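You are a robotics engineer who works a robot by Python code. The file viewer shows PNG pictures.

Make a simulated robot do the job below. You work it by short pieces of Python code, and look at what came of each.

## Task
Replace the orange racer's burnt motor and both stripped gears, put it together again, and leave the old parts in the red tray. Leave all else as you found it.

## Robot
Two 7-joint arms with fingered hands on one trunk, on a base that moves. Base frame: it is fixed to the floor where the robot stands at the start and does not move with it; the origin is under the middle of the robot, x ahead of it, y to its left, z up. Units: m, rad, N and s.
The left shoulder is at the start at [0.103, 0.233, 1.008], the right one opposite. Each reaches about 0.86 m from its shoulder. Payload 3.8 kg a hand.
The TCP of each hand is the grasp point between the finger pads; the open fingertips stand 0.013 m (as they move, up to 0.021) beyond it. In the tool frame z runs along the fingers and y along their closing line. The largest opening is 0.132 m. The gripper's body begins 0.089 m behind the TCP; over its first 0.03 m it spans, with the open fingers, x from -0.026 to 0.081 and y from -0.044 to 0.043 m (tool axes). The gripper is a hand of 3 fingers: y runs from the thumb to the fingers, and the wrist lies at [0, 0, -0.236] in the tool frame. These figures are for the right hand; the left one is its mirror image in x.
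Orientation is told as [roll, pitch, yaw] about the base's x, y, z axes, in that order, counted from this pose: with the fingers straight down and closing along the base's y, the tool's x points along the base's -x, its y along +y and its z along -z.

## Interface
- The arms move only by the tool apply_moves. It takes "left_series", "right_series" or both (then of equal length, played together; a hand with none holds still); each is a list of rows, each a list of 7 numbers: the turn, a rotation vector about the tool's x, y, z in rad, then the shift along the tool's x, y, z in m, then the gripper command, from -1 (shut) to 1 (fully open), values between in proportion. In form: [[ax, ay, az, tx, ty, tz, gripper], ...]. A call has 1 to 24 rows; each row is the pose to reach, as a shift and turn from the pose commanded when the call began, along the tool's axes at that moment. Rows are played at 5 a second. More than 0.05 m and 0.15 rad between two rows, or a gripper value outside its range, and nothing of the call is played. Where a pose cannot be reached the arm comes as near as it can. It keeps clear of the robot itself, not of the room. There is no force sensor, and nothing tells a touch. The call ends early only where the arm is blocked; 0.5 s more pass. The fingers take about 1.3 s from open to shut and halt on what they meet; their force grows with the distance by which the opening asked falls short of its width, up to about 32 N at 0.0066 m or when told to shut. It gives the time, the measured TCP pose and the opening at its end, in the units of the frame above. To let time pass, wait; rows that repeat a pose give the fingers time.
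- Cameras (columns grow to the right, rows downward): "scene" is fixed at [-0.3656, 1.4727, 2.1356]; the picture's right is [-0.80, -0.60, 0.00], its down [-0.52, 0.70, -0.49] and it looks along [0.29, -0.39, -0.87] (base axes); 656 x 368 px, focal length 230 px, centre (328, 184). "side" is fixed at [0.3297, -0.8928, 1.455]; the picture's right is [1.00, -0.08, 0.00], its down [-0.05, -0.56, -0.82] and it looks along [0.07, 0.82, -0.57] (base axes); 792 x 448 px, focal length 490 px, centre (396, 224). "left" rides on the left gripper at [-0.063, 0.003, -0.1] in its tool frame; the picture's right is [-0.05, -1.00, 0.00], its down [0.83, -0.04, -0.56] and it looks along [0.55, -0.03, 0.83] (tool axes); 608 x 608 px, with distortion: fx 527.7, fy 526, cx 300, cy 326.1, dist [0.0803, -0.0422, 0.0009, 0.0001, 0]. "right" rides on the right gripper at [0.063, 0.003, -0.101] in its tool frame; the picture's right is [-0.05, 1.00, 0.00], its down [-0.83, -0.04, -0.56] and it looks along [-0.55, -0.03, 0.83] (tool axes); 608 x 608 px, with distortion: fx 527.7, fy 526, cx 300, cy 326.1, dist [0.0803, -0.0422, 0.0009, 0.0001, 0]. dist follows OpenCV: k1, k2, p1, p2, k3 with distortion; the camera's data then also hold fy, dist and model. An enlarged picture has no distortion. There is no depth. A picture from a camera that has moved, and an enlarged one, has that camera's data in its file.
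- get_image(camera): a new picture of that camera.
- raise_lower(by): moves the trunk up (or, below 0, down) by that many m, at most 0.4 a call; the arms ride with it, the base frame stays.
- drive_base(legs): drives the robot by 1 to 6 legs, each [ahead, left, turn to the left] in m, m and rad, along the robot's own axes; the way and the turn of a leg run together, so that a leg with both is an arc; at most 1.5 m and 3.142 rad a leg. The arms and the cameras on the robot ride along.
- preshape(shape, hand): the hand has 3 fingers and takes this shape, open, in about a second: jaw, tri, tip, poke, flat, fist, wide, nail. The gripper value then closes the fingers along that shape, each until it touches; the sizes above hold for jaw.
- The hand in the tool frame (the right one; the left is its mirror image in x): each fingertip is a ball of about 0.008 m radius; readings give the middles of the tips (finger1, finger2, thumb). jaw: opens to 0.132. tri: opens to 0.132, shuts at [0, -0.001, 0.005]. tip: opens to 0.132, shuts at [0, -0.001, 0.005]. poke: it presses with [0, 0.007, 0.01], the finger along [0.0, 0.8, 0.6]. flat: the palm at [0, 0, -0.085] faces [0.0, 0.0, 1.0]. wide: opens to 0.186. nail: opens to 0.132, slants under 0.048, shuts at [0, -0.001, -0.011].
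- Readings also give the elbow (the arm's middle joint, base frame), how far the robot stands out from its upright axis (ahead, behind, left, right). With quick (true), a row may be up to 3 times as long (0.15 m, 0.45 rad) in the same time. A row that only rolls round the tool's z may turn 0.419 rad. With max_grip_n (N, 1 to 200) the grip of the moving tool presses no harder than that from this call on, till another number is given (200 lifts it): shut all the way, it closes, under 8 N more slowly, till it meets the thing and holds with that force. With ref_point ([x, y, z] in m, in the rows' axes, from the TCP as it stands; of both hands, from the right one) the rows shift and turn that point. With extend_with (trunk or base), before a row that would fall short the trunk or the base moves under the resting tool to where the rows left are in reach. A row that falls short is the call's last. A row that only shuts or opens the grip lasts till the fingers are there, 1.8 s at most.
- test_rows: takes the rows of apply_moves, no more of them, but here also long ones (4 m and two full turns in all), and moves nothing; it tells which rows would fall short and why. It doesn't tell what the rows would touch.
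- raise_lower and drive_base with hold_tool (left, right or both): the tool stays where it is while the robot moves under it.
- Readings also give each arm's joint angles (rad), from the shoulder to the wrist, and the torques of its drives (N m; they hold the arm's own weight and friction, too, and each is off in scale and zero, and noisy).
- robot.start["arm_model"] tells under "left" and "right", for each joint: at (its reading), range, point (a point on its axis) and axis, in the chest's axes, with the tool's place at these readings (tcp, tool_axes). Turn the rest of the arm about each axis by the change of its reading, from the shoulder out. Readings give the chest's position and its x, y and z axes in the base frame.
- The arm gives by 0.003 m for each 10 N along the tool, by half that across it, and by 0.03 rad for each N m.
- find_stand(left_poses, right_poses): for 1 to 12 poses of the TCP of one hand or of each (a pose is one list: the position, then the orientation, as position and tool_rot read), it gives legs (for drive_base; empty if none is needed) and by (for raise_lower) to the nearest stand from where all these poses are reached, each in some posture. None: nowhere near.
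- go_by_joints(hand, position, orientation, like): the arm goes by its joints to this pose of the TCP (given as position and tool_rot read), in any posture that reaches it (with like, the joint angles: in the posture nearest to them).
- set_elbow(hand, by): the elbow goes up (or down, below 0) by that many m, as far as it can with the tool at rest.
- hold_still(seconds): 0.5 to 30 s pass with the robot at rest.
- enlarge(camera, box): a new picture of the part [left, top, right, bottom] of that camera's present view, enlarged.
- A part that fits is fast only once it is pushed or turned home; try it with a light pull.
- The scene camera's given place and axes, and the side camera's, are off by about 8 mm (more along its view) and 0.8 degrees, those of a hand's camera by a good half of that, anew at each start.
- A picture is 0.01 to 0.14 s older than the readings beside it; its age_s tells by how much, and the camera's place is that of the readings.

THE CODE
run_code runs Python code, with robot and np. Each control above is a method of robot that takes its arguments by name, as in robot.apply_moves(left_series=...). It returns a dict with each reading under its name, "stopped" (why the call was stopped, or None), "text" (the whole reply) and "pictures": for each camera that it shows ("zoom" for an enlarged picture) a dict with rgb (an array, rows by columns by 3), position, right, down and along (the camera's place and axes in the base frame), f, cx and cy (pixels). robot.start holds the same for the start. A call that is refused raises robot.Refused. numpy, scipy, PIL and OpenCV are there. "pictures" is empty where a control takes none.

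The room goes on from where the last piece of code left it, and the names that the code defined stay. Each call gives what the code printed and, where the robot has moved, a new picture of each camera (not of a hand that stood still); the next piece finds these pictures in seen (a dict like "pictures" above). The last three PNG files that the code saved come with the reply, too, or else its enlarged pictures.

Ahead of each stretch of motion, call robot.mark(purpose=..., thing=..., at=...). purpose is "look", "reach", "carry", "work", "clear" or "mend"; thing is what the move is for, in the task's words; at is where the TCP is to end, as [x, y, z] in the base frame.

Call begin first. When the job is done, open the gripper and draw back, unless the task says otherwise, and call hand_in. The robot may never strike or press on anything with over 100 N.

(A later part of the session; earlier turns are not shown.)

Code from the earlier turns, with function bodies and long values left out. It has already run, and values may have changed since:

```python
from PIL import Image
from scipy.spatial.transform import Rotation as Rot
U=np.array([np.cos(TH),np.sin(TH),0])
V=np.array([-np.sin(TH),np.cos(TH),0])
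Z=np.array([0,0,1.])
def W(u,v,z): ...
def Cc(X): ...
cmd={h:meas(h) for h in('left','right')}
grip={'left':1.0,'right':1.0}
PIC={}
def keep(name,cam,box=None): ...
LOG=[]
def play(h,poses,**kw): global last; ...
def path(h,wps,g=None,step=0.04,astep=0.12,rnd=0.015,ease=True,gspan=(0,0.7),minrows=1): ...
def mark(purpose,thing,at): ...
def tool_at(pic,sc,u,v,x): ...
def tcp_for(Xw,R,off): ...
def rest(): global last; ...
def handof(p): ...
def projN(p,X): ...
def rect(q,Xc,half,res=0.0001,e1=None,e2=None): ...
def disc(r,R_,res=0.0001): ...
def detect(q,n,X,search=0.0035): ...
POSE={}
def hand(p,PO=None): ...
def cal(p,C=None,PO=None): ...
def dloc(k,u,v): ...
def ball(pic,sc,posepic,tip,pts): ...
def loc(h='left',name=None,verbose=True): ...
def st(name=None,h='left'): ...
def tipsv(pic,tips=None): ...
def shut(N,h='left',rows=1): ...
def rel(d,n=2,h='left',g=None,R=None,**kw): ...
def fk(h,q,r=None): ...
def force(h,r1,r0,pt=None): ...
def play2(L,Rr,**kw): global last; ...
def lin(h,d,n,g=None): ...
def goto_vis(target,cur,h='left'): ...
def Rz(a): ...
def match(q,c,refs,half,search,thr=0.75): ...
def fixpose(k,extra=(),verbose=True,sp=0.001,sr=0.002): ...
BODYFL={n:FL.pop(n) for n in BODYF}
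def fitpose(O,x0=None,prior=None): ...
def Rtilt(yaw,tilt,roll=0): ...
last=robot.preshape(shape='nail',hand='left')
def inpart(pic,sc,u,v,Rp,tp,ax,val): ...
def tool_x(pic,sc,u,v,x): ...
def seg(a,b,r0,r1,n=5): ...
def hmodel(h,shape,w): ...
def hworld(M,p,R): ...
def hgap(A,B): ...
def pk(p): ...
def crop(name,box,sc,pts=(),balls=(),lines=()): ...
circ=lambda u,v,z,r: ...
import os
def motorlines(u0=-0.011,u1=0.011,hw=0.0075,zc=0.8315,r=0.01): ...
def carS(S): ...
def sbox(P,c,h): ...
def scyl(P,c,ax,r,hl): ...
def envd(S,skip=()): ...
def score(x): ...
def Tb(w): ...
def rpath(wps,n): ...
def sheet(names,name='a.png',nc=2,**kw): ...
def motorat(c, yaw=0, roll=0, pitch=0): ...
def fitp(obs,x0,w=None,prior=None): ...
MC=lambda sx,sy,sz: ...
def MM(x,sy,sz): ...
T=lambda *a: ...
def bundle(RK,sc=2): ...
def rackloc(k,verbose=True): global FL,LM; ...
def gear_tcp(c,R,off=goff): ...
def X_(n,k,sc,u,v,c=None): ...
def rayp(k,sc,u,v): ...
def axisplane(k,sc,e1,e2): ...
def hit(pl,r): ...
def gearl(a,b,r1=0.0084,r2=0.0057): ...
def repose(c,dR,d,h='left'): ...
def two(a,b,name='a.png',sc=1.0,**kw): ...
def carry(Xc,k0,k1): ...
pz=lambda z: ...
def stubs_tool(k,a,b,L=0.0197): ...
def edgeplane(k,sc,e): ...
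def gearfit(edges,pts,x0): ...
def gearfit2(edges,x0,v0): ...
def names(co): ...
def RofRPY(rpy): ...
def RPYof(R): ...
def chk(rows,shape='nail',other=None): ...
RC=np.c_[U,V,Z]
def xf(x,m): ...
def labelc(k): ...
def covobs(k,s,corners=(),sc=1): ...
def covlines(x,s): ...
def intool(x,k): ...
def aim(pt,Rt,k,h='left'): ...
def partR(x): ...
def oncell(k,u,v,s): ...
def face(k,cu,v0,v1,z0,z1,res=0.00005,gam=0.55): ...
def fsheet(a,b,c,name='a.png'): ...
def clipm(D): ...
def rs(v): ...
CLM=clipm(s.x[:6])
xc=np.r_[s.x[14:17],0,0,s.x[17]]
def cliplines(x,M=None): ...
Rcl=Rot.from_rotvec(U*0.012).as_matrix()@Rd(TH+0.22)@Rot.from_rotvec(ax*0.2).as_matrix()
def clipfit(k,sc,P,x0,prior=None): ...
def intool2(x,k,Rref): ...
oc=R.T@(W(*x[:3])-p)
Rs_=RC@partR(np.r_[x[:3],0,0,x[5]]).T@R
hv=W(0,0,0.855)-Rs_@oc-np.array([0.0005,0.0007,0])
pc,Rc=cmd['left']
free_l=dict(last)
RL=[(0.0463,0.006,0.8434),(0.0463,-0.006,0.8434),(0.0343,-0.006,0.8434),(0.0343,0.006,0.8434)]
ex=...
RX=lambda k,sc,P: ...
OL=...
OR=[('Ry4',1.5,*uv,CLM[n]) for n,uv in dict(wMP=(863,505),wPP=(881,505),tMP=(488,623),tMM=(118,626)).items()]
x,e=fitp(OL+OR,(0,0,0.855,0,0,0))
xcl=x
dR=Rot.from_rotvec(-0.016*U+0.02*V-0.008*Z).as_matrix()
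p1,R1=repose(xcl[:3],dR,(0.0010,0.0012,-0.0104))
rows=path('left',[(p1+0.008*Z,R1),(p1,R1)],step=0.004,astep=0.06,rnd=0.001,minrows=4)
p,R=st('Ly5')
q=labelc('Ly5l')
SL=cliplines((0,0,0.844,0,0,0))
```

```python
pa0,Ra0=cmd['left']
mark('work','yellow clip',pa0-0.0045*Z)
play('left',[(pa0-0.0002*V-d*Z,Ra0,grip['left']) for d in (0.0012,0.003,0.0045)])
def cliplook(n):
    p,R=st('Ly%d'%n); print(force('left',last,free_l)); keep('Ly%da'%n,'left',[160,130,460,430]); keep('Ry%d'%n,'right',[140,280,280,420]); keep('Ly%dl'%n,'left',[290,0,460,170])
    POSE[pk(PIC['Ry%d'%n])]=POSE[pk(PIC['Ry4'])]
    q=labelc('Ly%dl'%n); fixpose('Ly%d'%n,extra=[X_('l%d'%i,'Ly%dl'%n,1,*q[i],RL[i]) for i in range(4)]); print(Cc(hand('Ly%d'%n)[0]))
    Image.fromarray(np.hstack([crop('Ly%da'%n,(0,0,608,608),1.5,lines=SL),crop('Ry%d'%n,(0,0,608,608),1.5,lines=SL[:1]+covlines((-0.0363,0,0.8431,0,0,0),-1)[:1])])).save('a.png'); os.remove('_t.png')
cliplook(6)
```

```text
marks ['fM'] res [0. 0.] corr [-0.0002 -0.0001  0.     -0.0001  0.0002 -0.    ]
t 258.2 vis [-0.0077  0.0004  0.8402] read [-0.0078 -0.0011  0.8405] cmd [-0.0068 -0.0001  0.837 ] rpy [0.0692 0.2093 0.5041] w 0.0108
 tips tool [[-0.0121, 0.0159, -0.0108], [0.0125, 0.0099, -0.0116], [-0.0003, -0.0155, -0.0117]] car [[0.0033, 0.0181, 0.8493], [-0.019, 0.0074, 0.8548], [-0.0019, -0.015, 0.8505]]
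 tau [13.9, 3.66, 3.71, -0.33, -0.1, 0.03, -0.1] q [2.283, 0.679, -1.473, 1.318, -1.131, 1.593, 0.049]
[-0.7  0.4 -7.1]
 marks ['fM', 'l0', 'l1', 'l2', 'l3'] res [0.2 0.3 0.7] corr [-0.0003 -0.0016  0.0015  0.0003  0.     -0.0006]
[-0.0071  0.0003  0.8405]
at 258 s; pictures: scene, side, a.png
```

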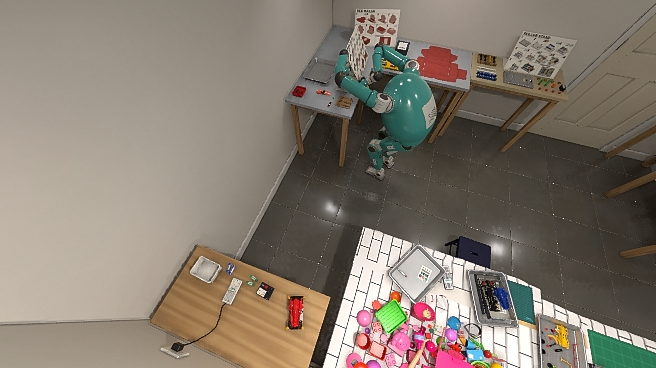

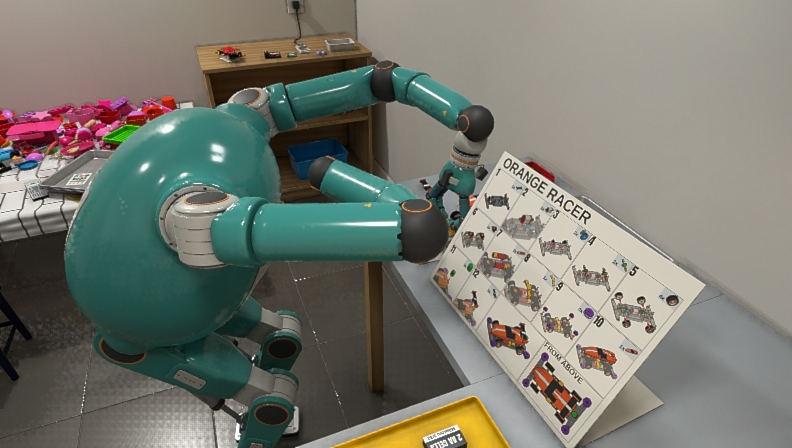

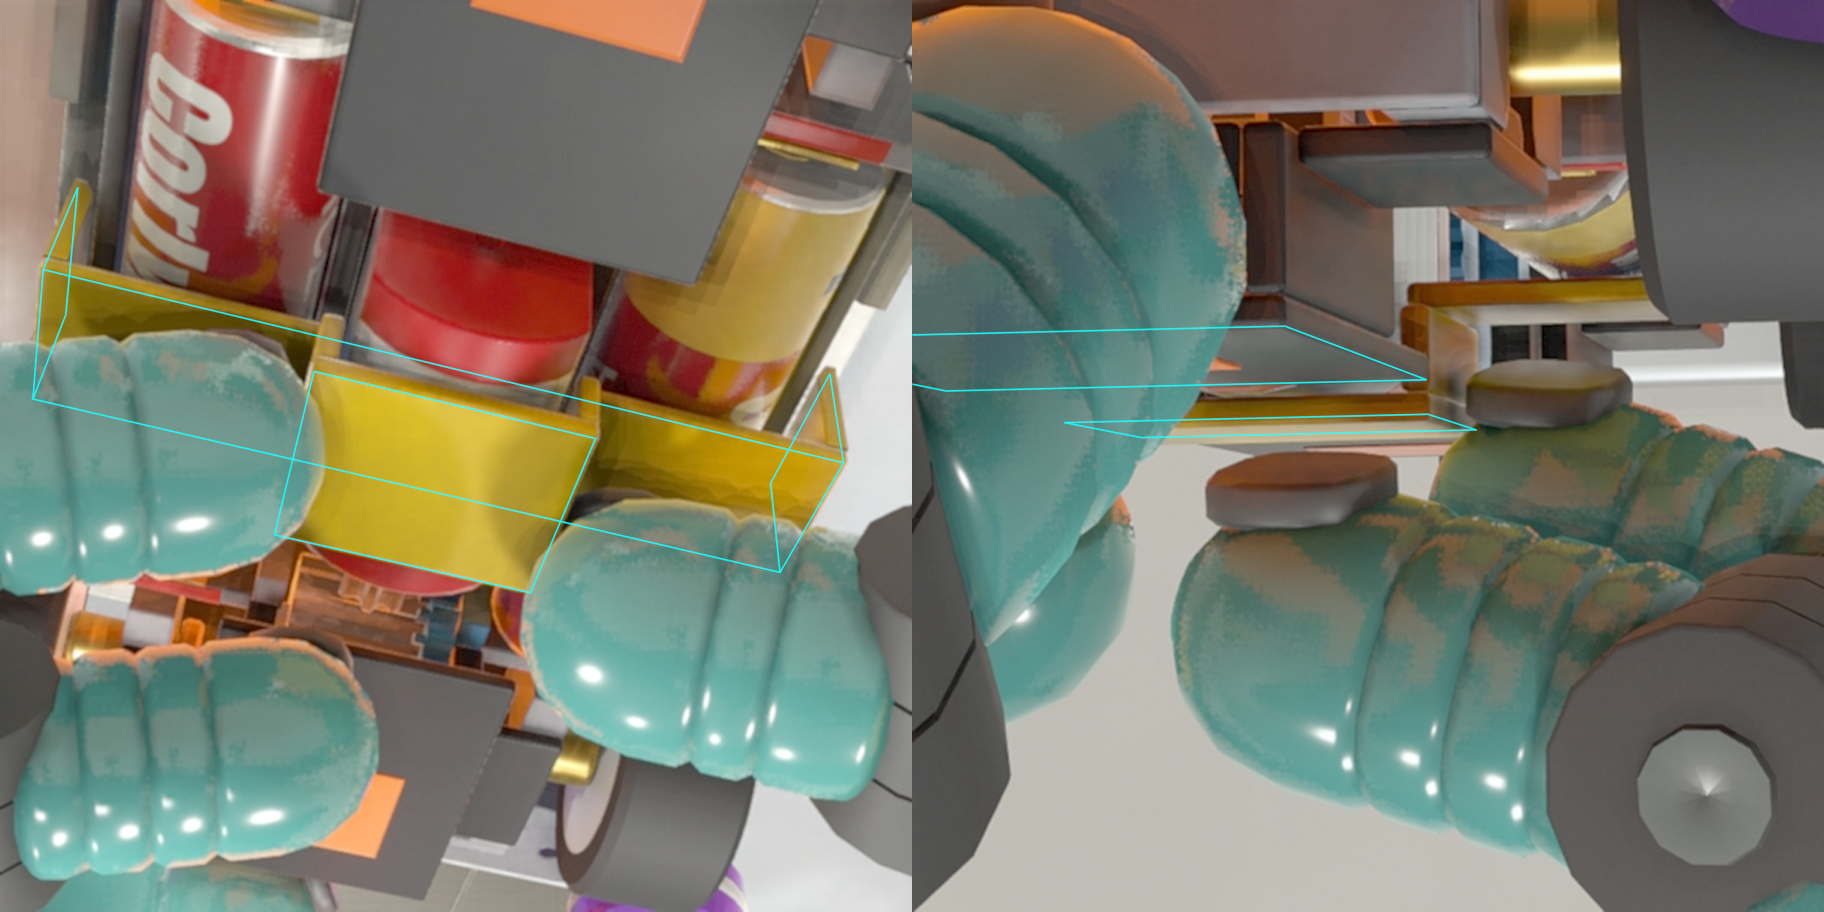

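```python
pa0,Ra0=cmd['left']
mark('work','yellow clip',pa0+0.0058*Z)
play('left',[(pa0+d*Z,Ra0,grip['left']) for d in (0.003,0.005,0.0058)])
cliplook(7)
```

```text
marks ['fM'] res [0.1 0.1] corr [ 0.0004 -0.0003  0.     -0.0004 -0.0005  0.0002]
t 259.3 vis [-0.0073  0.001   0.8422] read [-0.0073 -0.0008  0.8424] cmd [-0.0068 -0.0001  0.8428] rpy [0.0732 0.21   0.5059] w 0.0094
 tips tool [[-0.0123, 0.0131, -0.0099], [0.0117, 0.0107, -0.0121], [0.0003, -0.0166, -0.011]] car [[0.0042, 0.016, 0.8503], [-0.0179, 0.0088, 0.8572], [-0.002, -0.0156, 0.8518]]
 tau [18.35, 5.28, 6.33, -1.26, 0.35, 0.3, -0.04] q [2.286, 0.679, -1.471, 1.316, -1.127, 1.6, 0.049]
[-0.5  1.   2.7]
 marks ['fM', 'l0', 'l1', 'l2', 'l3'] res [0.7 0.8 1.2] corr [-0.0004 -0.0029  0.0026  0.0003 -0.0009 -0.0004]
[-0.0066  0.0008  0.8424]
at 259 s; pictures: scene, side, a.png
```

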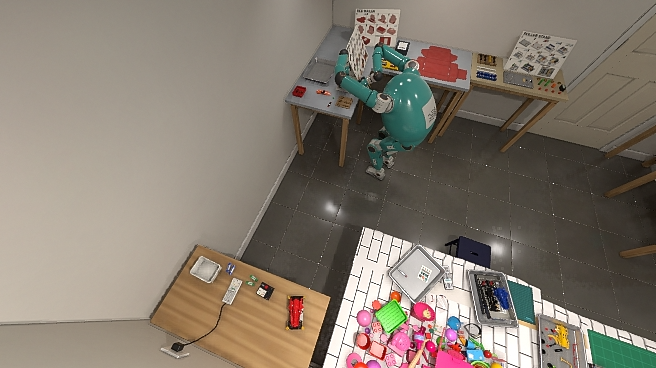

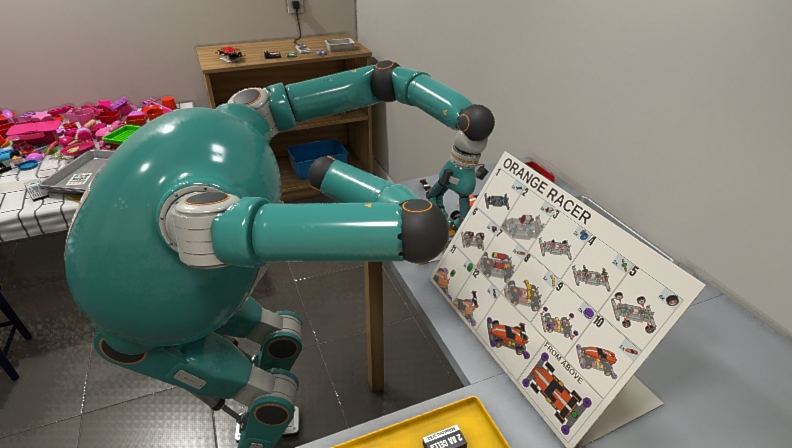

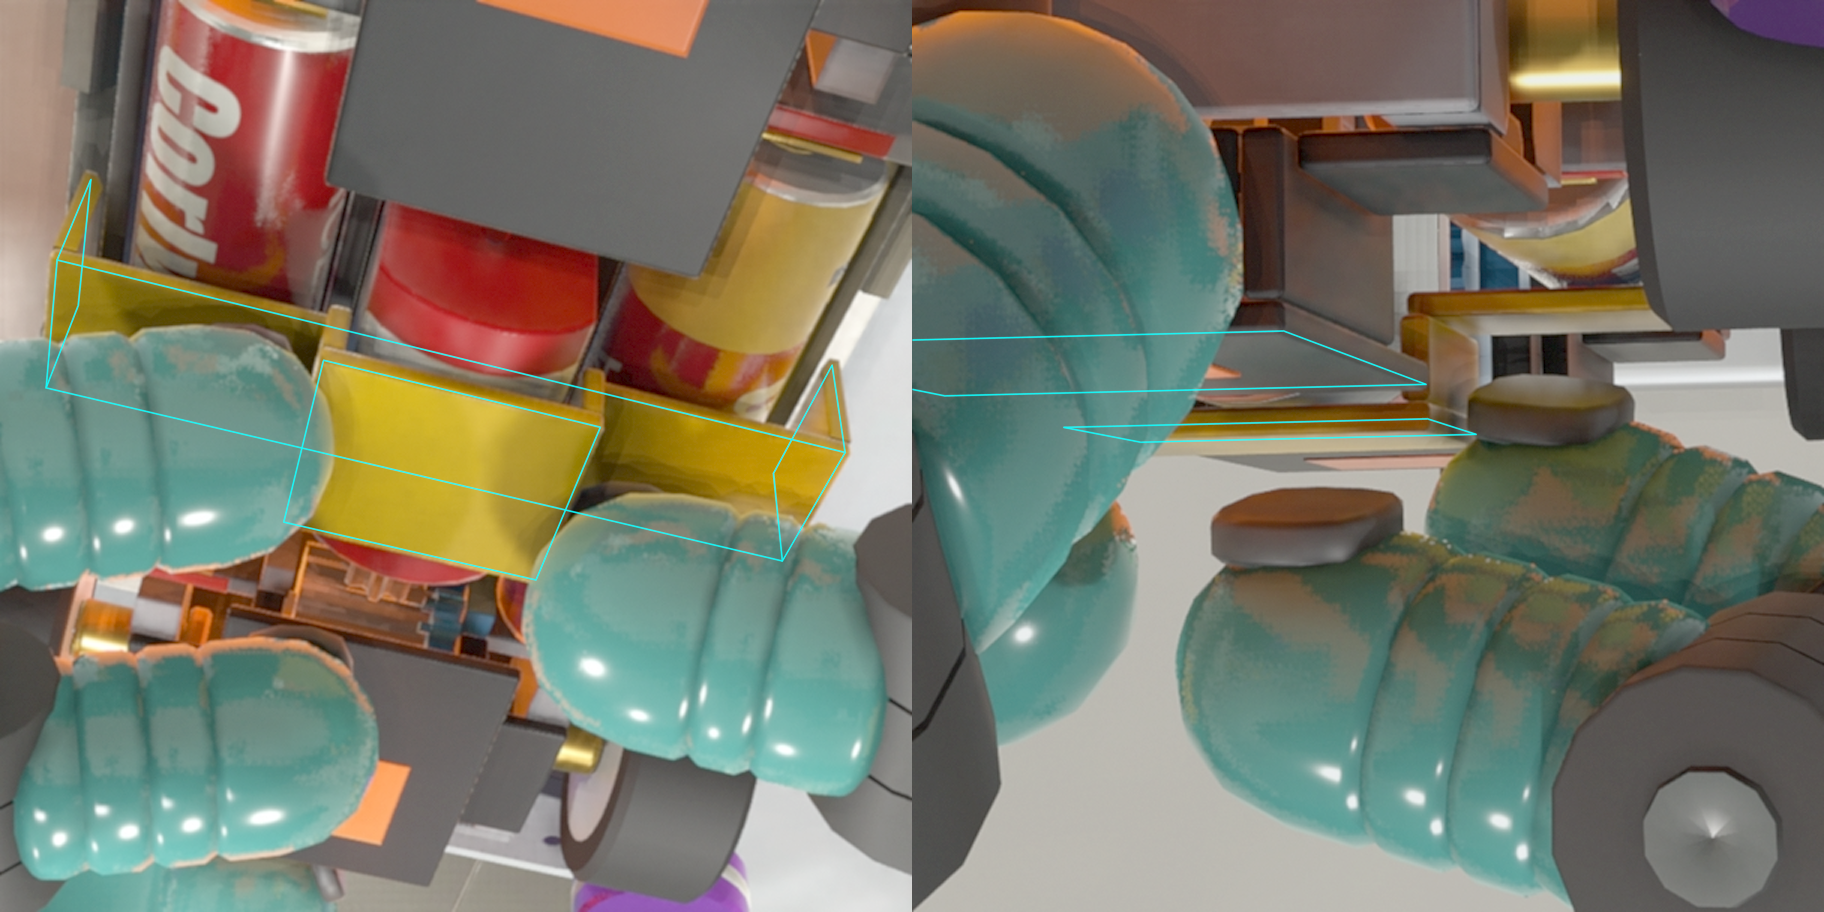

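```python
for n in ('h0','h1','h2','h3','h4','hh'):
    if n in globals(): 
        try: print(n,Cc(globals()[n]))
        except Exception as ex_: print(n,ex_)
for n in ('Rh','Rh2','Rh4','Rk','Rb','Rw'): print(n,RPYof(globals()[n]))
print(Cc(cmd['right'][0]),grip['right'],last['right_joint angles'],last['right_fingertips'])
for k in ('Rh1','Rh2','Rw5','Rk4','Rh3','Rh4','Rb1','Rb3','Rb4','Rb5','Rc1','Rn1','Rn7','Rf1'):
    p=PIC[k]; print(k,Cc(p['position']).round(3),Cc(p['hand'][0]).round(4),RPYof(p['hand'][1]).round(2))
print(BODYFL)
sheet(['Rb3','Rb3z','Rb4','Rb4z','Rb5','Rb5z'],'a.png',nc=3)
sheet(['Lb2','Lb2z','Lb3','Lb4','Lb5','Lb6'],'b.png',nc=3)
```

```text
h2 [-0.0648 -0.0003  0.8588]
h3 [-0.0514  0.039   0.8669]
h4 [-0.0689  0.0394  0.8444]
Rh [-0.     -0.7     0.3003]
Rh2 [ 0.135  -0.689   0.0898]
Rh4 [ 0.     -0.88    0.3003]
Rk [ 0.      0.     -0.0997]
Rb [0.     0.075  0.3003]
Rw [0.     0.     0.3004]
[-0.0689  0.0389  0.8354] -0.1515151515151515 [2.119, 0.752, -1.435, 2.463, 0.684, -1.73, 0.278] [[0.0122, 0.0359, 0.0052], [-0.0121, 0.0363, 0.0043], [-0.0002, -0.0374, 0.0042]]
Rh1 [-0.138  0.041  0.908] [-0.0276  0.0385  0.872 ] [-0.01 -0.7   0.3 ]
Rh2 [-0.14   0.041  0.899] [-0.0262  0.0377  0.8622] [-0.01 -0.71  0.31]
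Rw5 [-0.139  0.041  0.898] [-0.0269  0.0369  0.863 ] [-0.02 -0.71  0.32]
Rk4 [-0.14   0.041  0.899] [-0.0273  0.037   0.8633] [-0.02 -0.71  0.32]
Rh3 [-0.177  0.013  0.897] [-0.0647 -0.      0.8594] [ 0.13 -0.69  0.09]
Rh4 [-0.177  0.014  0.887] [-0.0644 -0.0006  0.8509] [ 0.14 -0.7   0.08]
Rb1 [-0.177  0.013  0.886] [-0.0645 -0.0002  0.8511] [ 0.14 -0.7   0.08]
Rb3 [-0.176  0.014  0.886] [-0.0646 -0.0004  0.851 ] [ 0.14 -0.7   0.08]
Rb4 [-0.176  0.014  0.886] [-0.0646 -0.0004  0.851 ] [ 0.14 -0.7   0.08]
Rb5 [-0.176  0.014  0.885] [-0.0647 -0.0006  0.8509] [ 0.14 -0.7   0.08]
Rc1 [-0.16   0.011  0.903] [-0.0513  0.0403  0.8691] [ 0.  -0.7  0.6]
Rn1 [-0.16   0.01   0.909] [-0.0514  0.0392  0.8719] [ 0.  -0.7  0.6]
Rn7 [-0.16  0.01  0.89] [-0.0508  0.0396  0.8559] [-0.02 -0.71  0.62]
Rf1 [-0.184  0.044  0.858] [-0.067   0.0416  0.8427] [-0.02 -0.89  0.32]
{'ckP': (array([-0.002 ,  0.0079,  0.8594]), ['L1_front', 'L3', 'Lw5'], 0.0022), 'ckM': (array([-0.002 , -0.0081,  0.8594]), ['L1_front', 'L3', 'Lw5'], 0.0022), 'ck2P': (array([0.014 , 0.0086, 0.8582]), ['L1_front', 'L3', 'Lw5'], 0.0022), 'ck2M': (array([ 0.0138, -0.0087,  0.8584]), ['L1_front', 'L3', 'Lw5'], 0.0022), 'stP': (array([-0.0199,  0.0034,  0.851 ]), ['L1_front', 'L3', 'Lw5'], 0.0022), 'stM': (array([-0.0199, -0.0035,  0.8509]), ['L1_front', 'L3', 'Lw5'], 0.0022)}
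at 259 s; pictures: a.png, b.png
```

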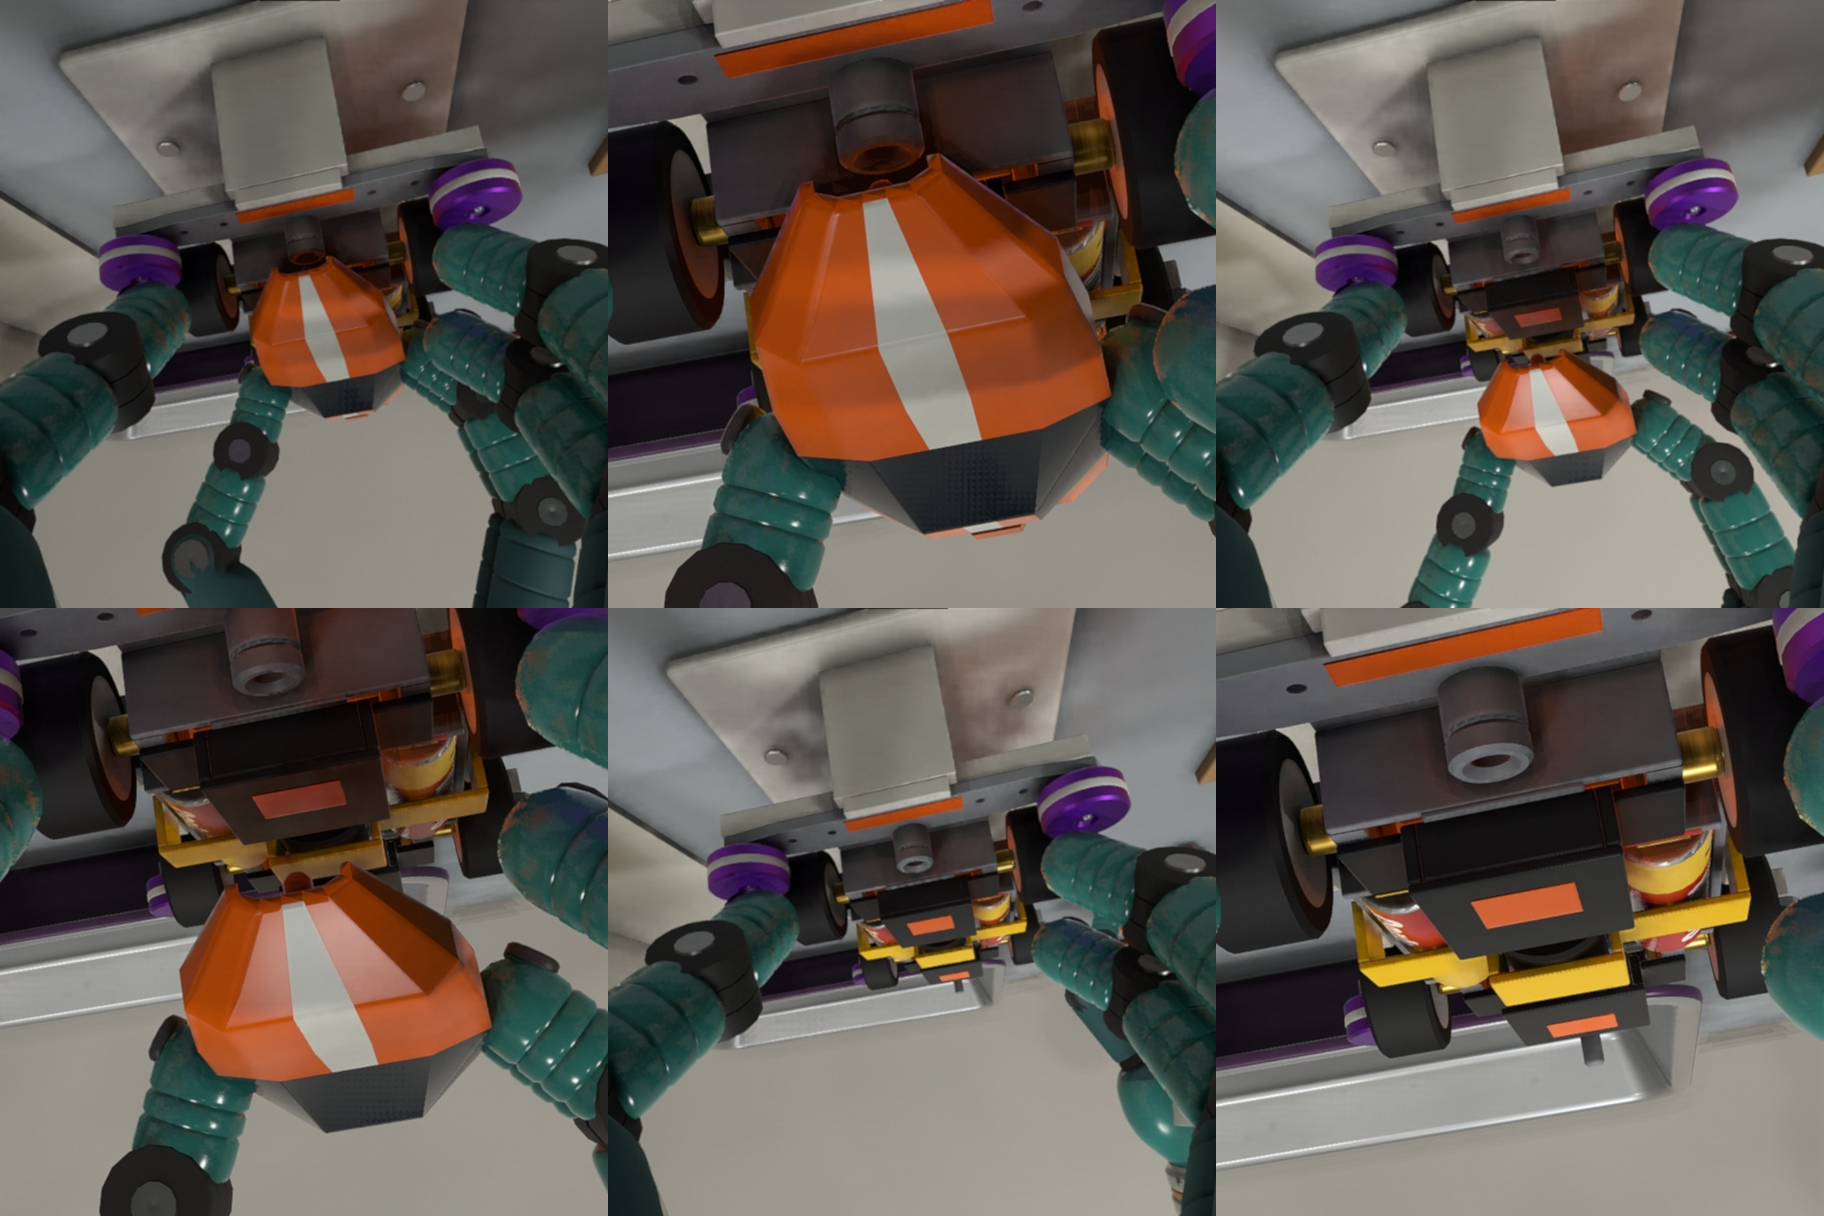

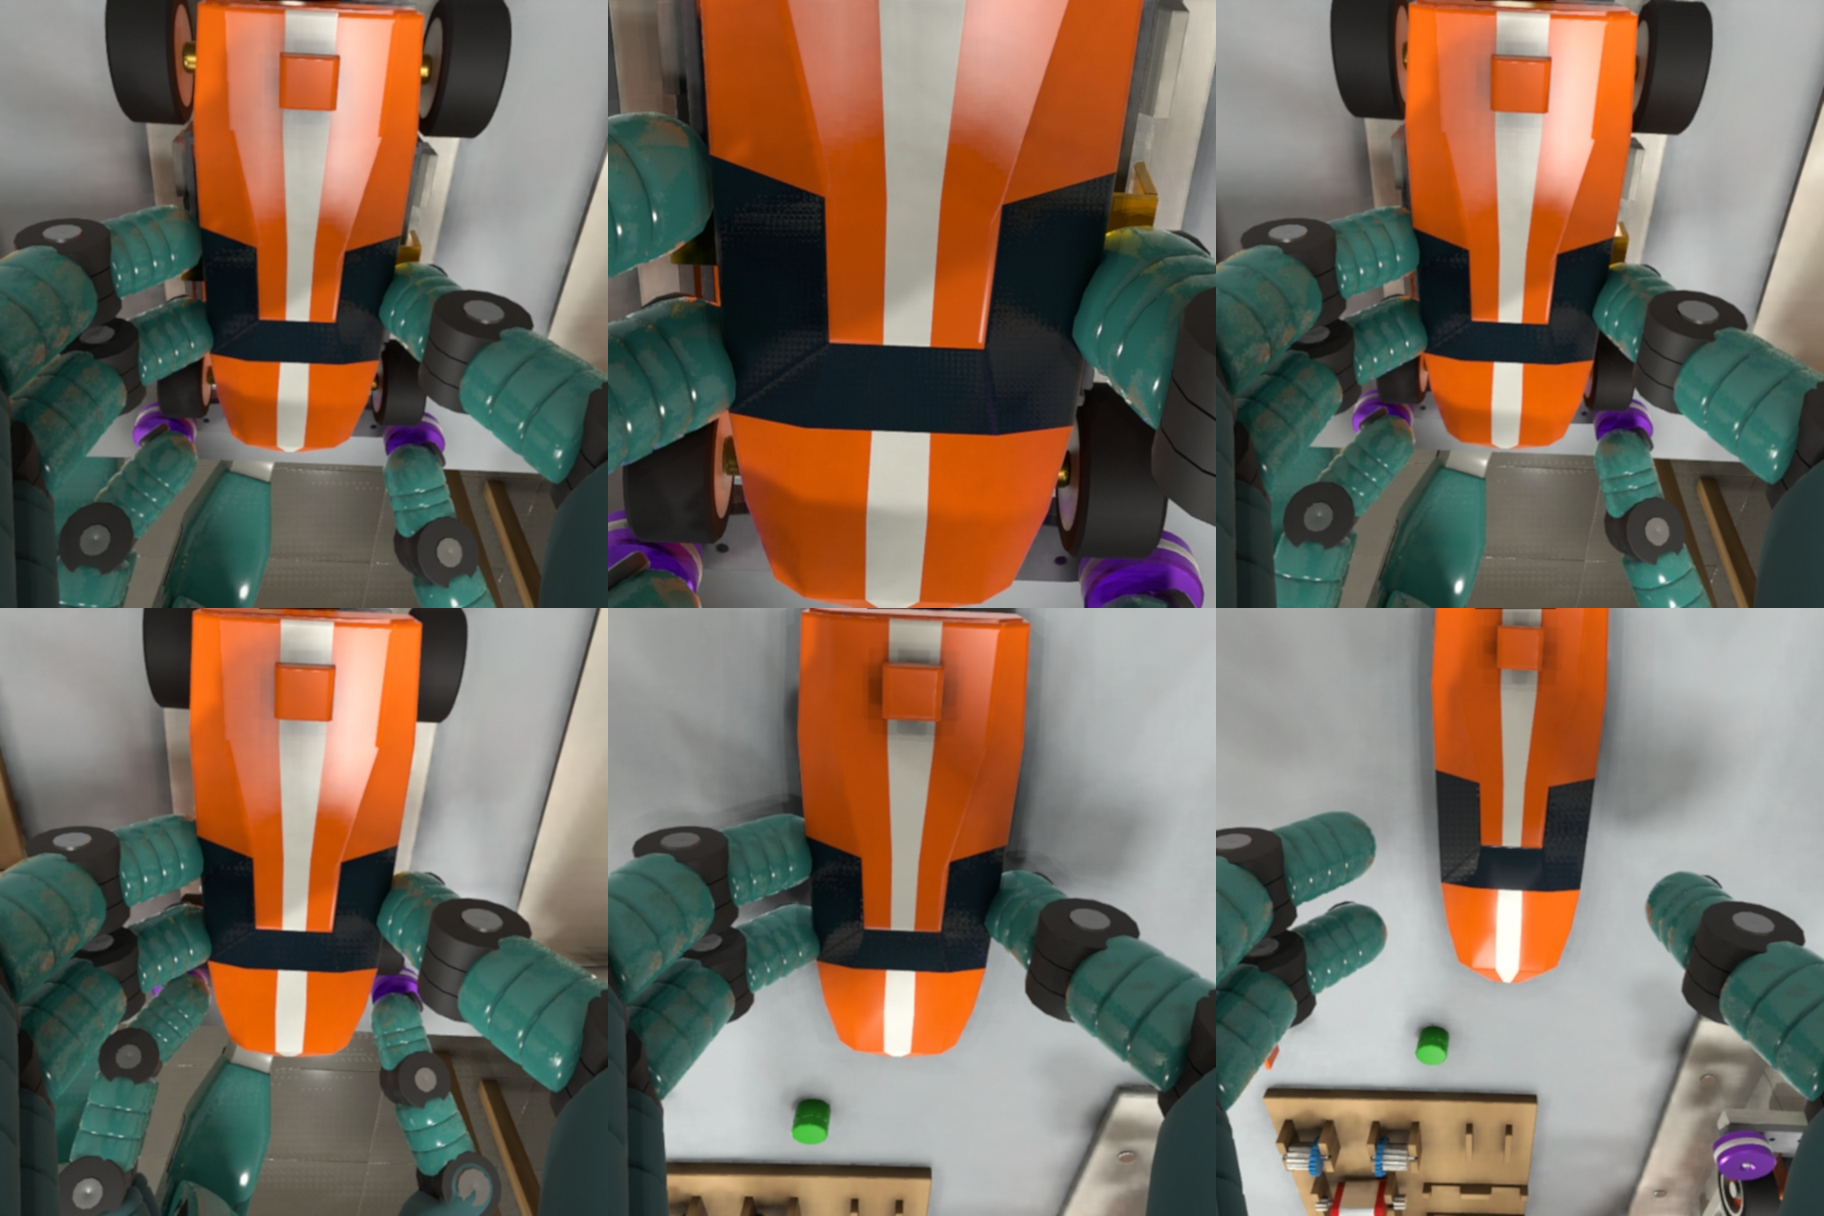

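```python
for l in LOG:
    if 'right_position' in l and 40<l['t']<70: print(l['t'],Cc(l['right_position']).round(4),l['right_grip_width'],Cc(l['left_position']).round(4),l['left_grip_width'])
sheet(['Lk1','Lk2','Lk4','Lk5','Lb1','Lw5'],'a.png',nc=3,pts=[W(*c[0]) for c in BODYFL.values()])
for k in ('Lk1','Lk1z','Lk2','Lk4','Lk4z','Lk5','Lk5z','Lk5r','Lk6','Lk6z','Lb1','Lw5','Lw6','Lw7'): print(k,Cc(PIC[k]['position']).round(3),round(PIC[k]['f']),pk(PIC[k]) in POSE)
```

```text
40.5 [-0.0646 -0.0004  0.851 ] 0.0558 [-0.0018  0.0006  0.8574] 0.0371
41.9 [-0.0646 -0.0004  0.851 ] 0.0557 [-0.0022  0.0016  0.8793] 0.0371
44.8 [-0.0647 -0.0006  0.8509] 0.0557 [0.1703 0.125  0.7986] 0.0371
47.1 [-0.0645 -0.0003  0.8508] 0.0559 [0.1702 0.1251 0.8326] 0.0614
49.5 [-0.0513  0.0403  0.8691] 0.0555 [-0.0013 -0.0006  0.8787] 0.0674
51.6 [-0.0515  0.0395  0.8559] 0.056 [-0.0004  0.0008  0.8387] 0.0674
53.0 [-0.0516  0.0393  0.8562] 0.0554 [-0.0003  0.0001  0.8396] 0.0496
54.7 [-0.0513  0.0396  0.8558] 0.056 [-0.0008  0.0002  0.8533] 0.0212
57.6 [-0.0514  0.0395  0.8559] 0.0561 [0.177  0.2003 0.7953] 0.0126
60.3 [-0.0516  0.0393  0.8563] 0.055 [0.1769 0.2003 0.7956] 0.0612
64.2 [0.0956 0.2392 0.8397] 0.0552 [0.1947 0.2046 0.7972] 0.0576
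65.9 [0.1102 0.2398 0.8125] 0.0552 [0.1958 0.2044 0.7952] 0.0576
68.4 [0.1098 0.2415 0.8128] 0.0561 [0.2228 0.2059 0.7964] 0.056
Lk1 [ 0.127 -0.023  0.971] 528 True
Lk1z [ 0.127 -0.023  0.971] 1236 True
Lk2 [ 0.128 -0.023  0.952] 528 True
Lk4 [ 0.127 -0.024  0.966] 528 True
Lk4z [ 0.127 -0.024  0.966] 1236 True
Lk5 [0.132 0.129 0.895] 528 True
Lk5z [0.132 0.129 0.895] 1236 True
Lk5r [0.132 0.129 0.895] 854 True
Lk6 [0.131 0.13  0.926] 528 False
Lk6z [0.131 0.13  0.926] 1609 False
Lb1 [0.058 0.003 0.951] 528 True
Lw5 [0.105 0.005 0.976] 528 True
Lw6 [0.133 0.249 0.899] 528 False
Lw7 [0.134 0.249 0.928] 528 True
at 259 s; pictures: a.png
```

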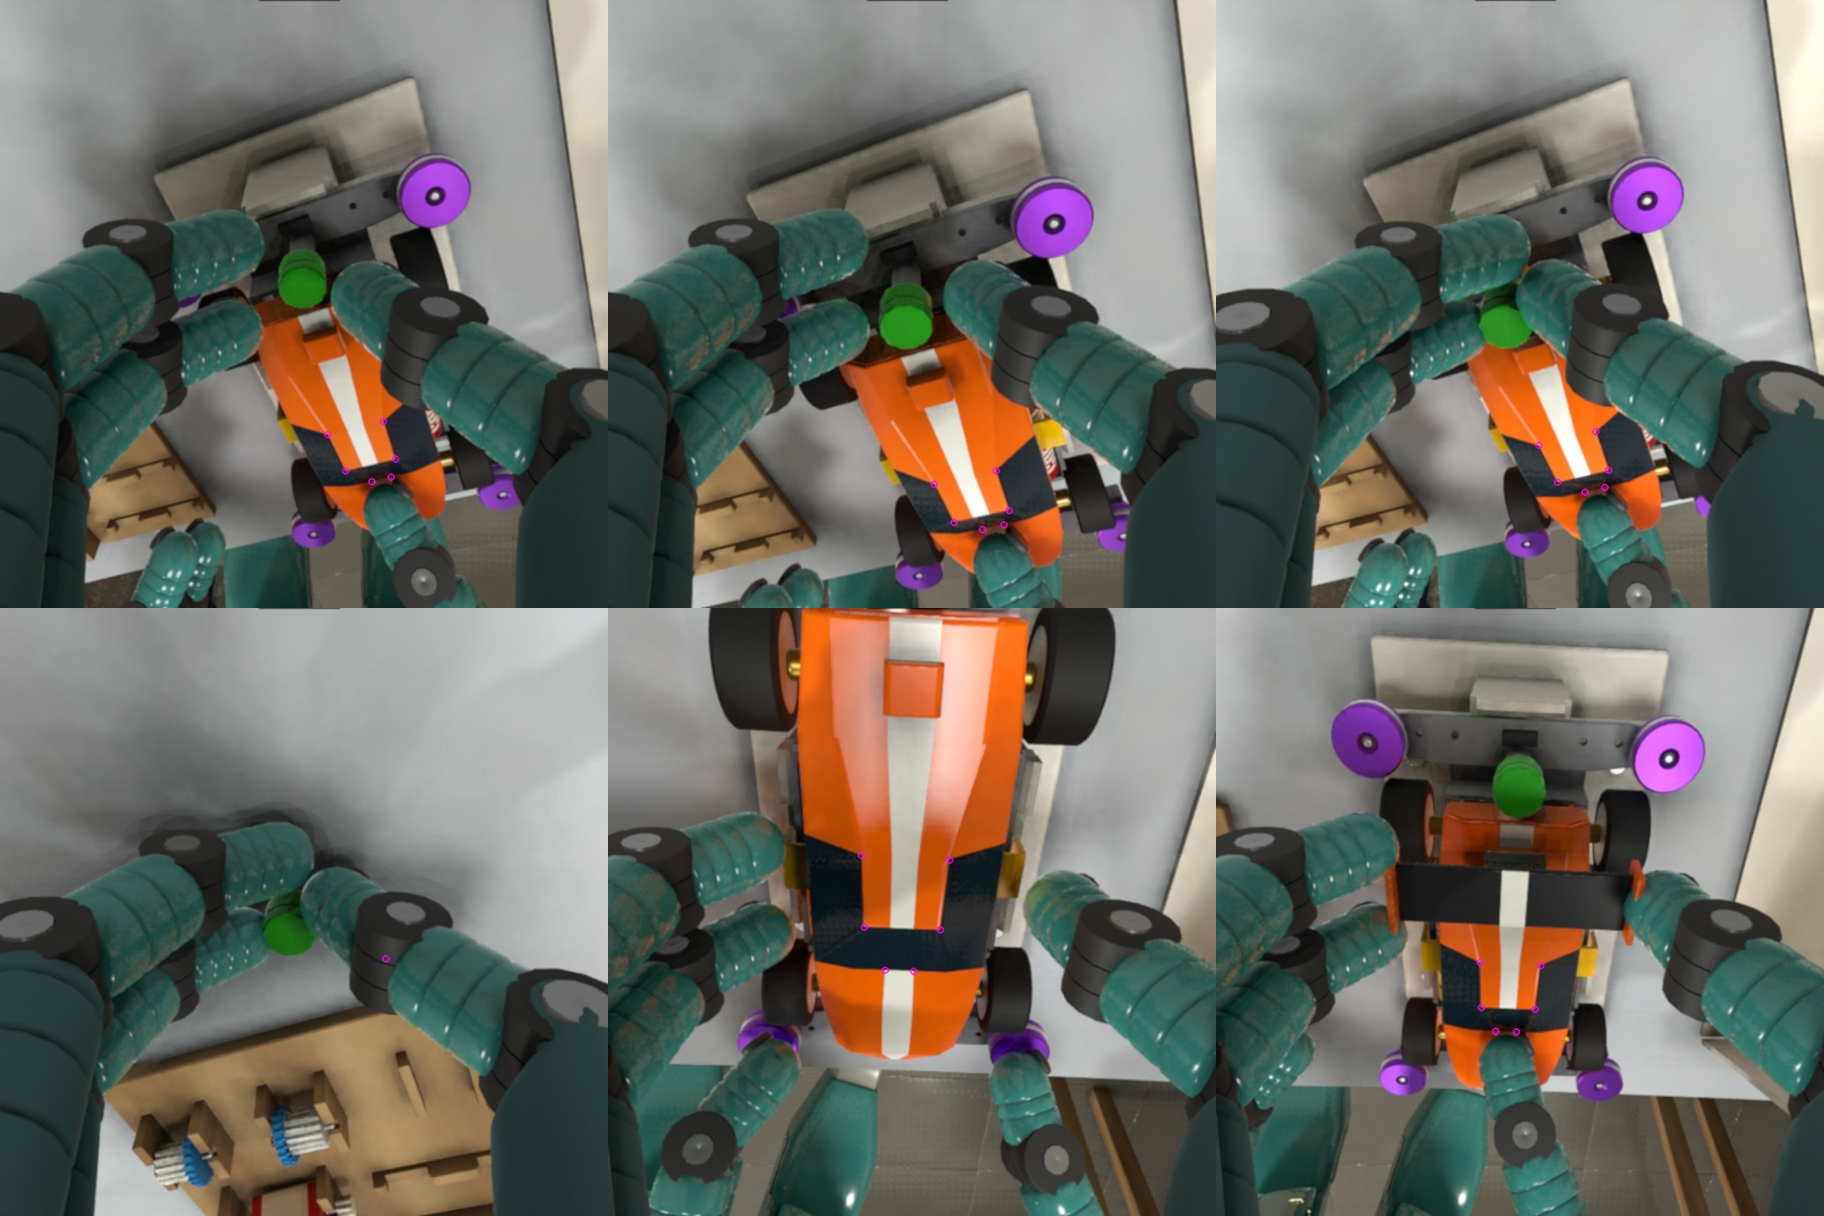

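```python
Image.fromarray(np.hstack([crop('Lb1',(180,0,430,400),3),crop('Lb6',(180,0,430,400),3)])).save('a.png')
Image.fromarray(np.vstack([crop('Ly2',(200,380,500,540),5),crop('Lk2',(210,280,510,440),5)])).save('b.png'); os.remove('_t.png')
```

```text
at 259 s; pictures: a.png, b.png
```

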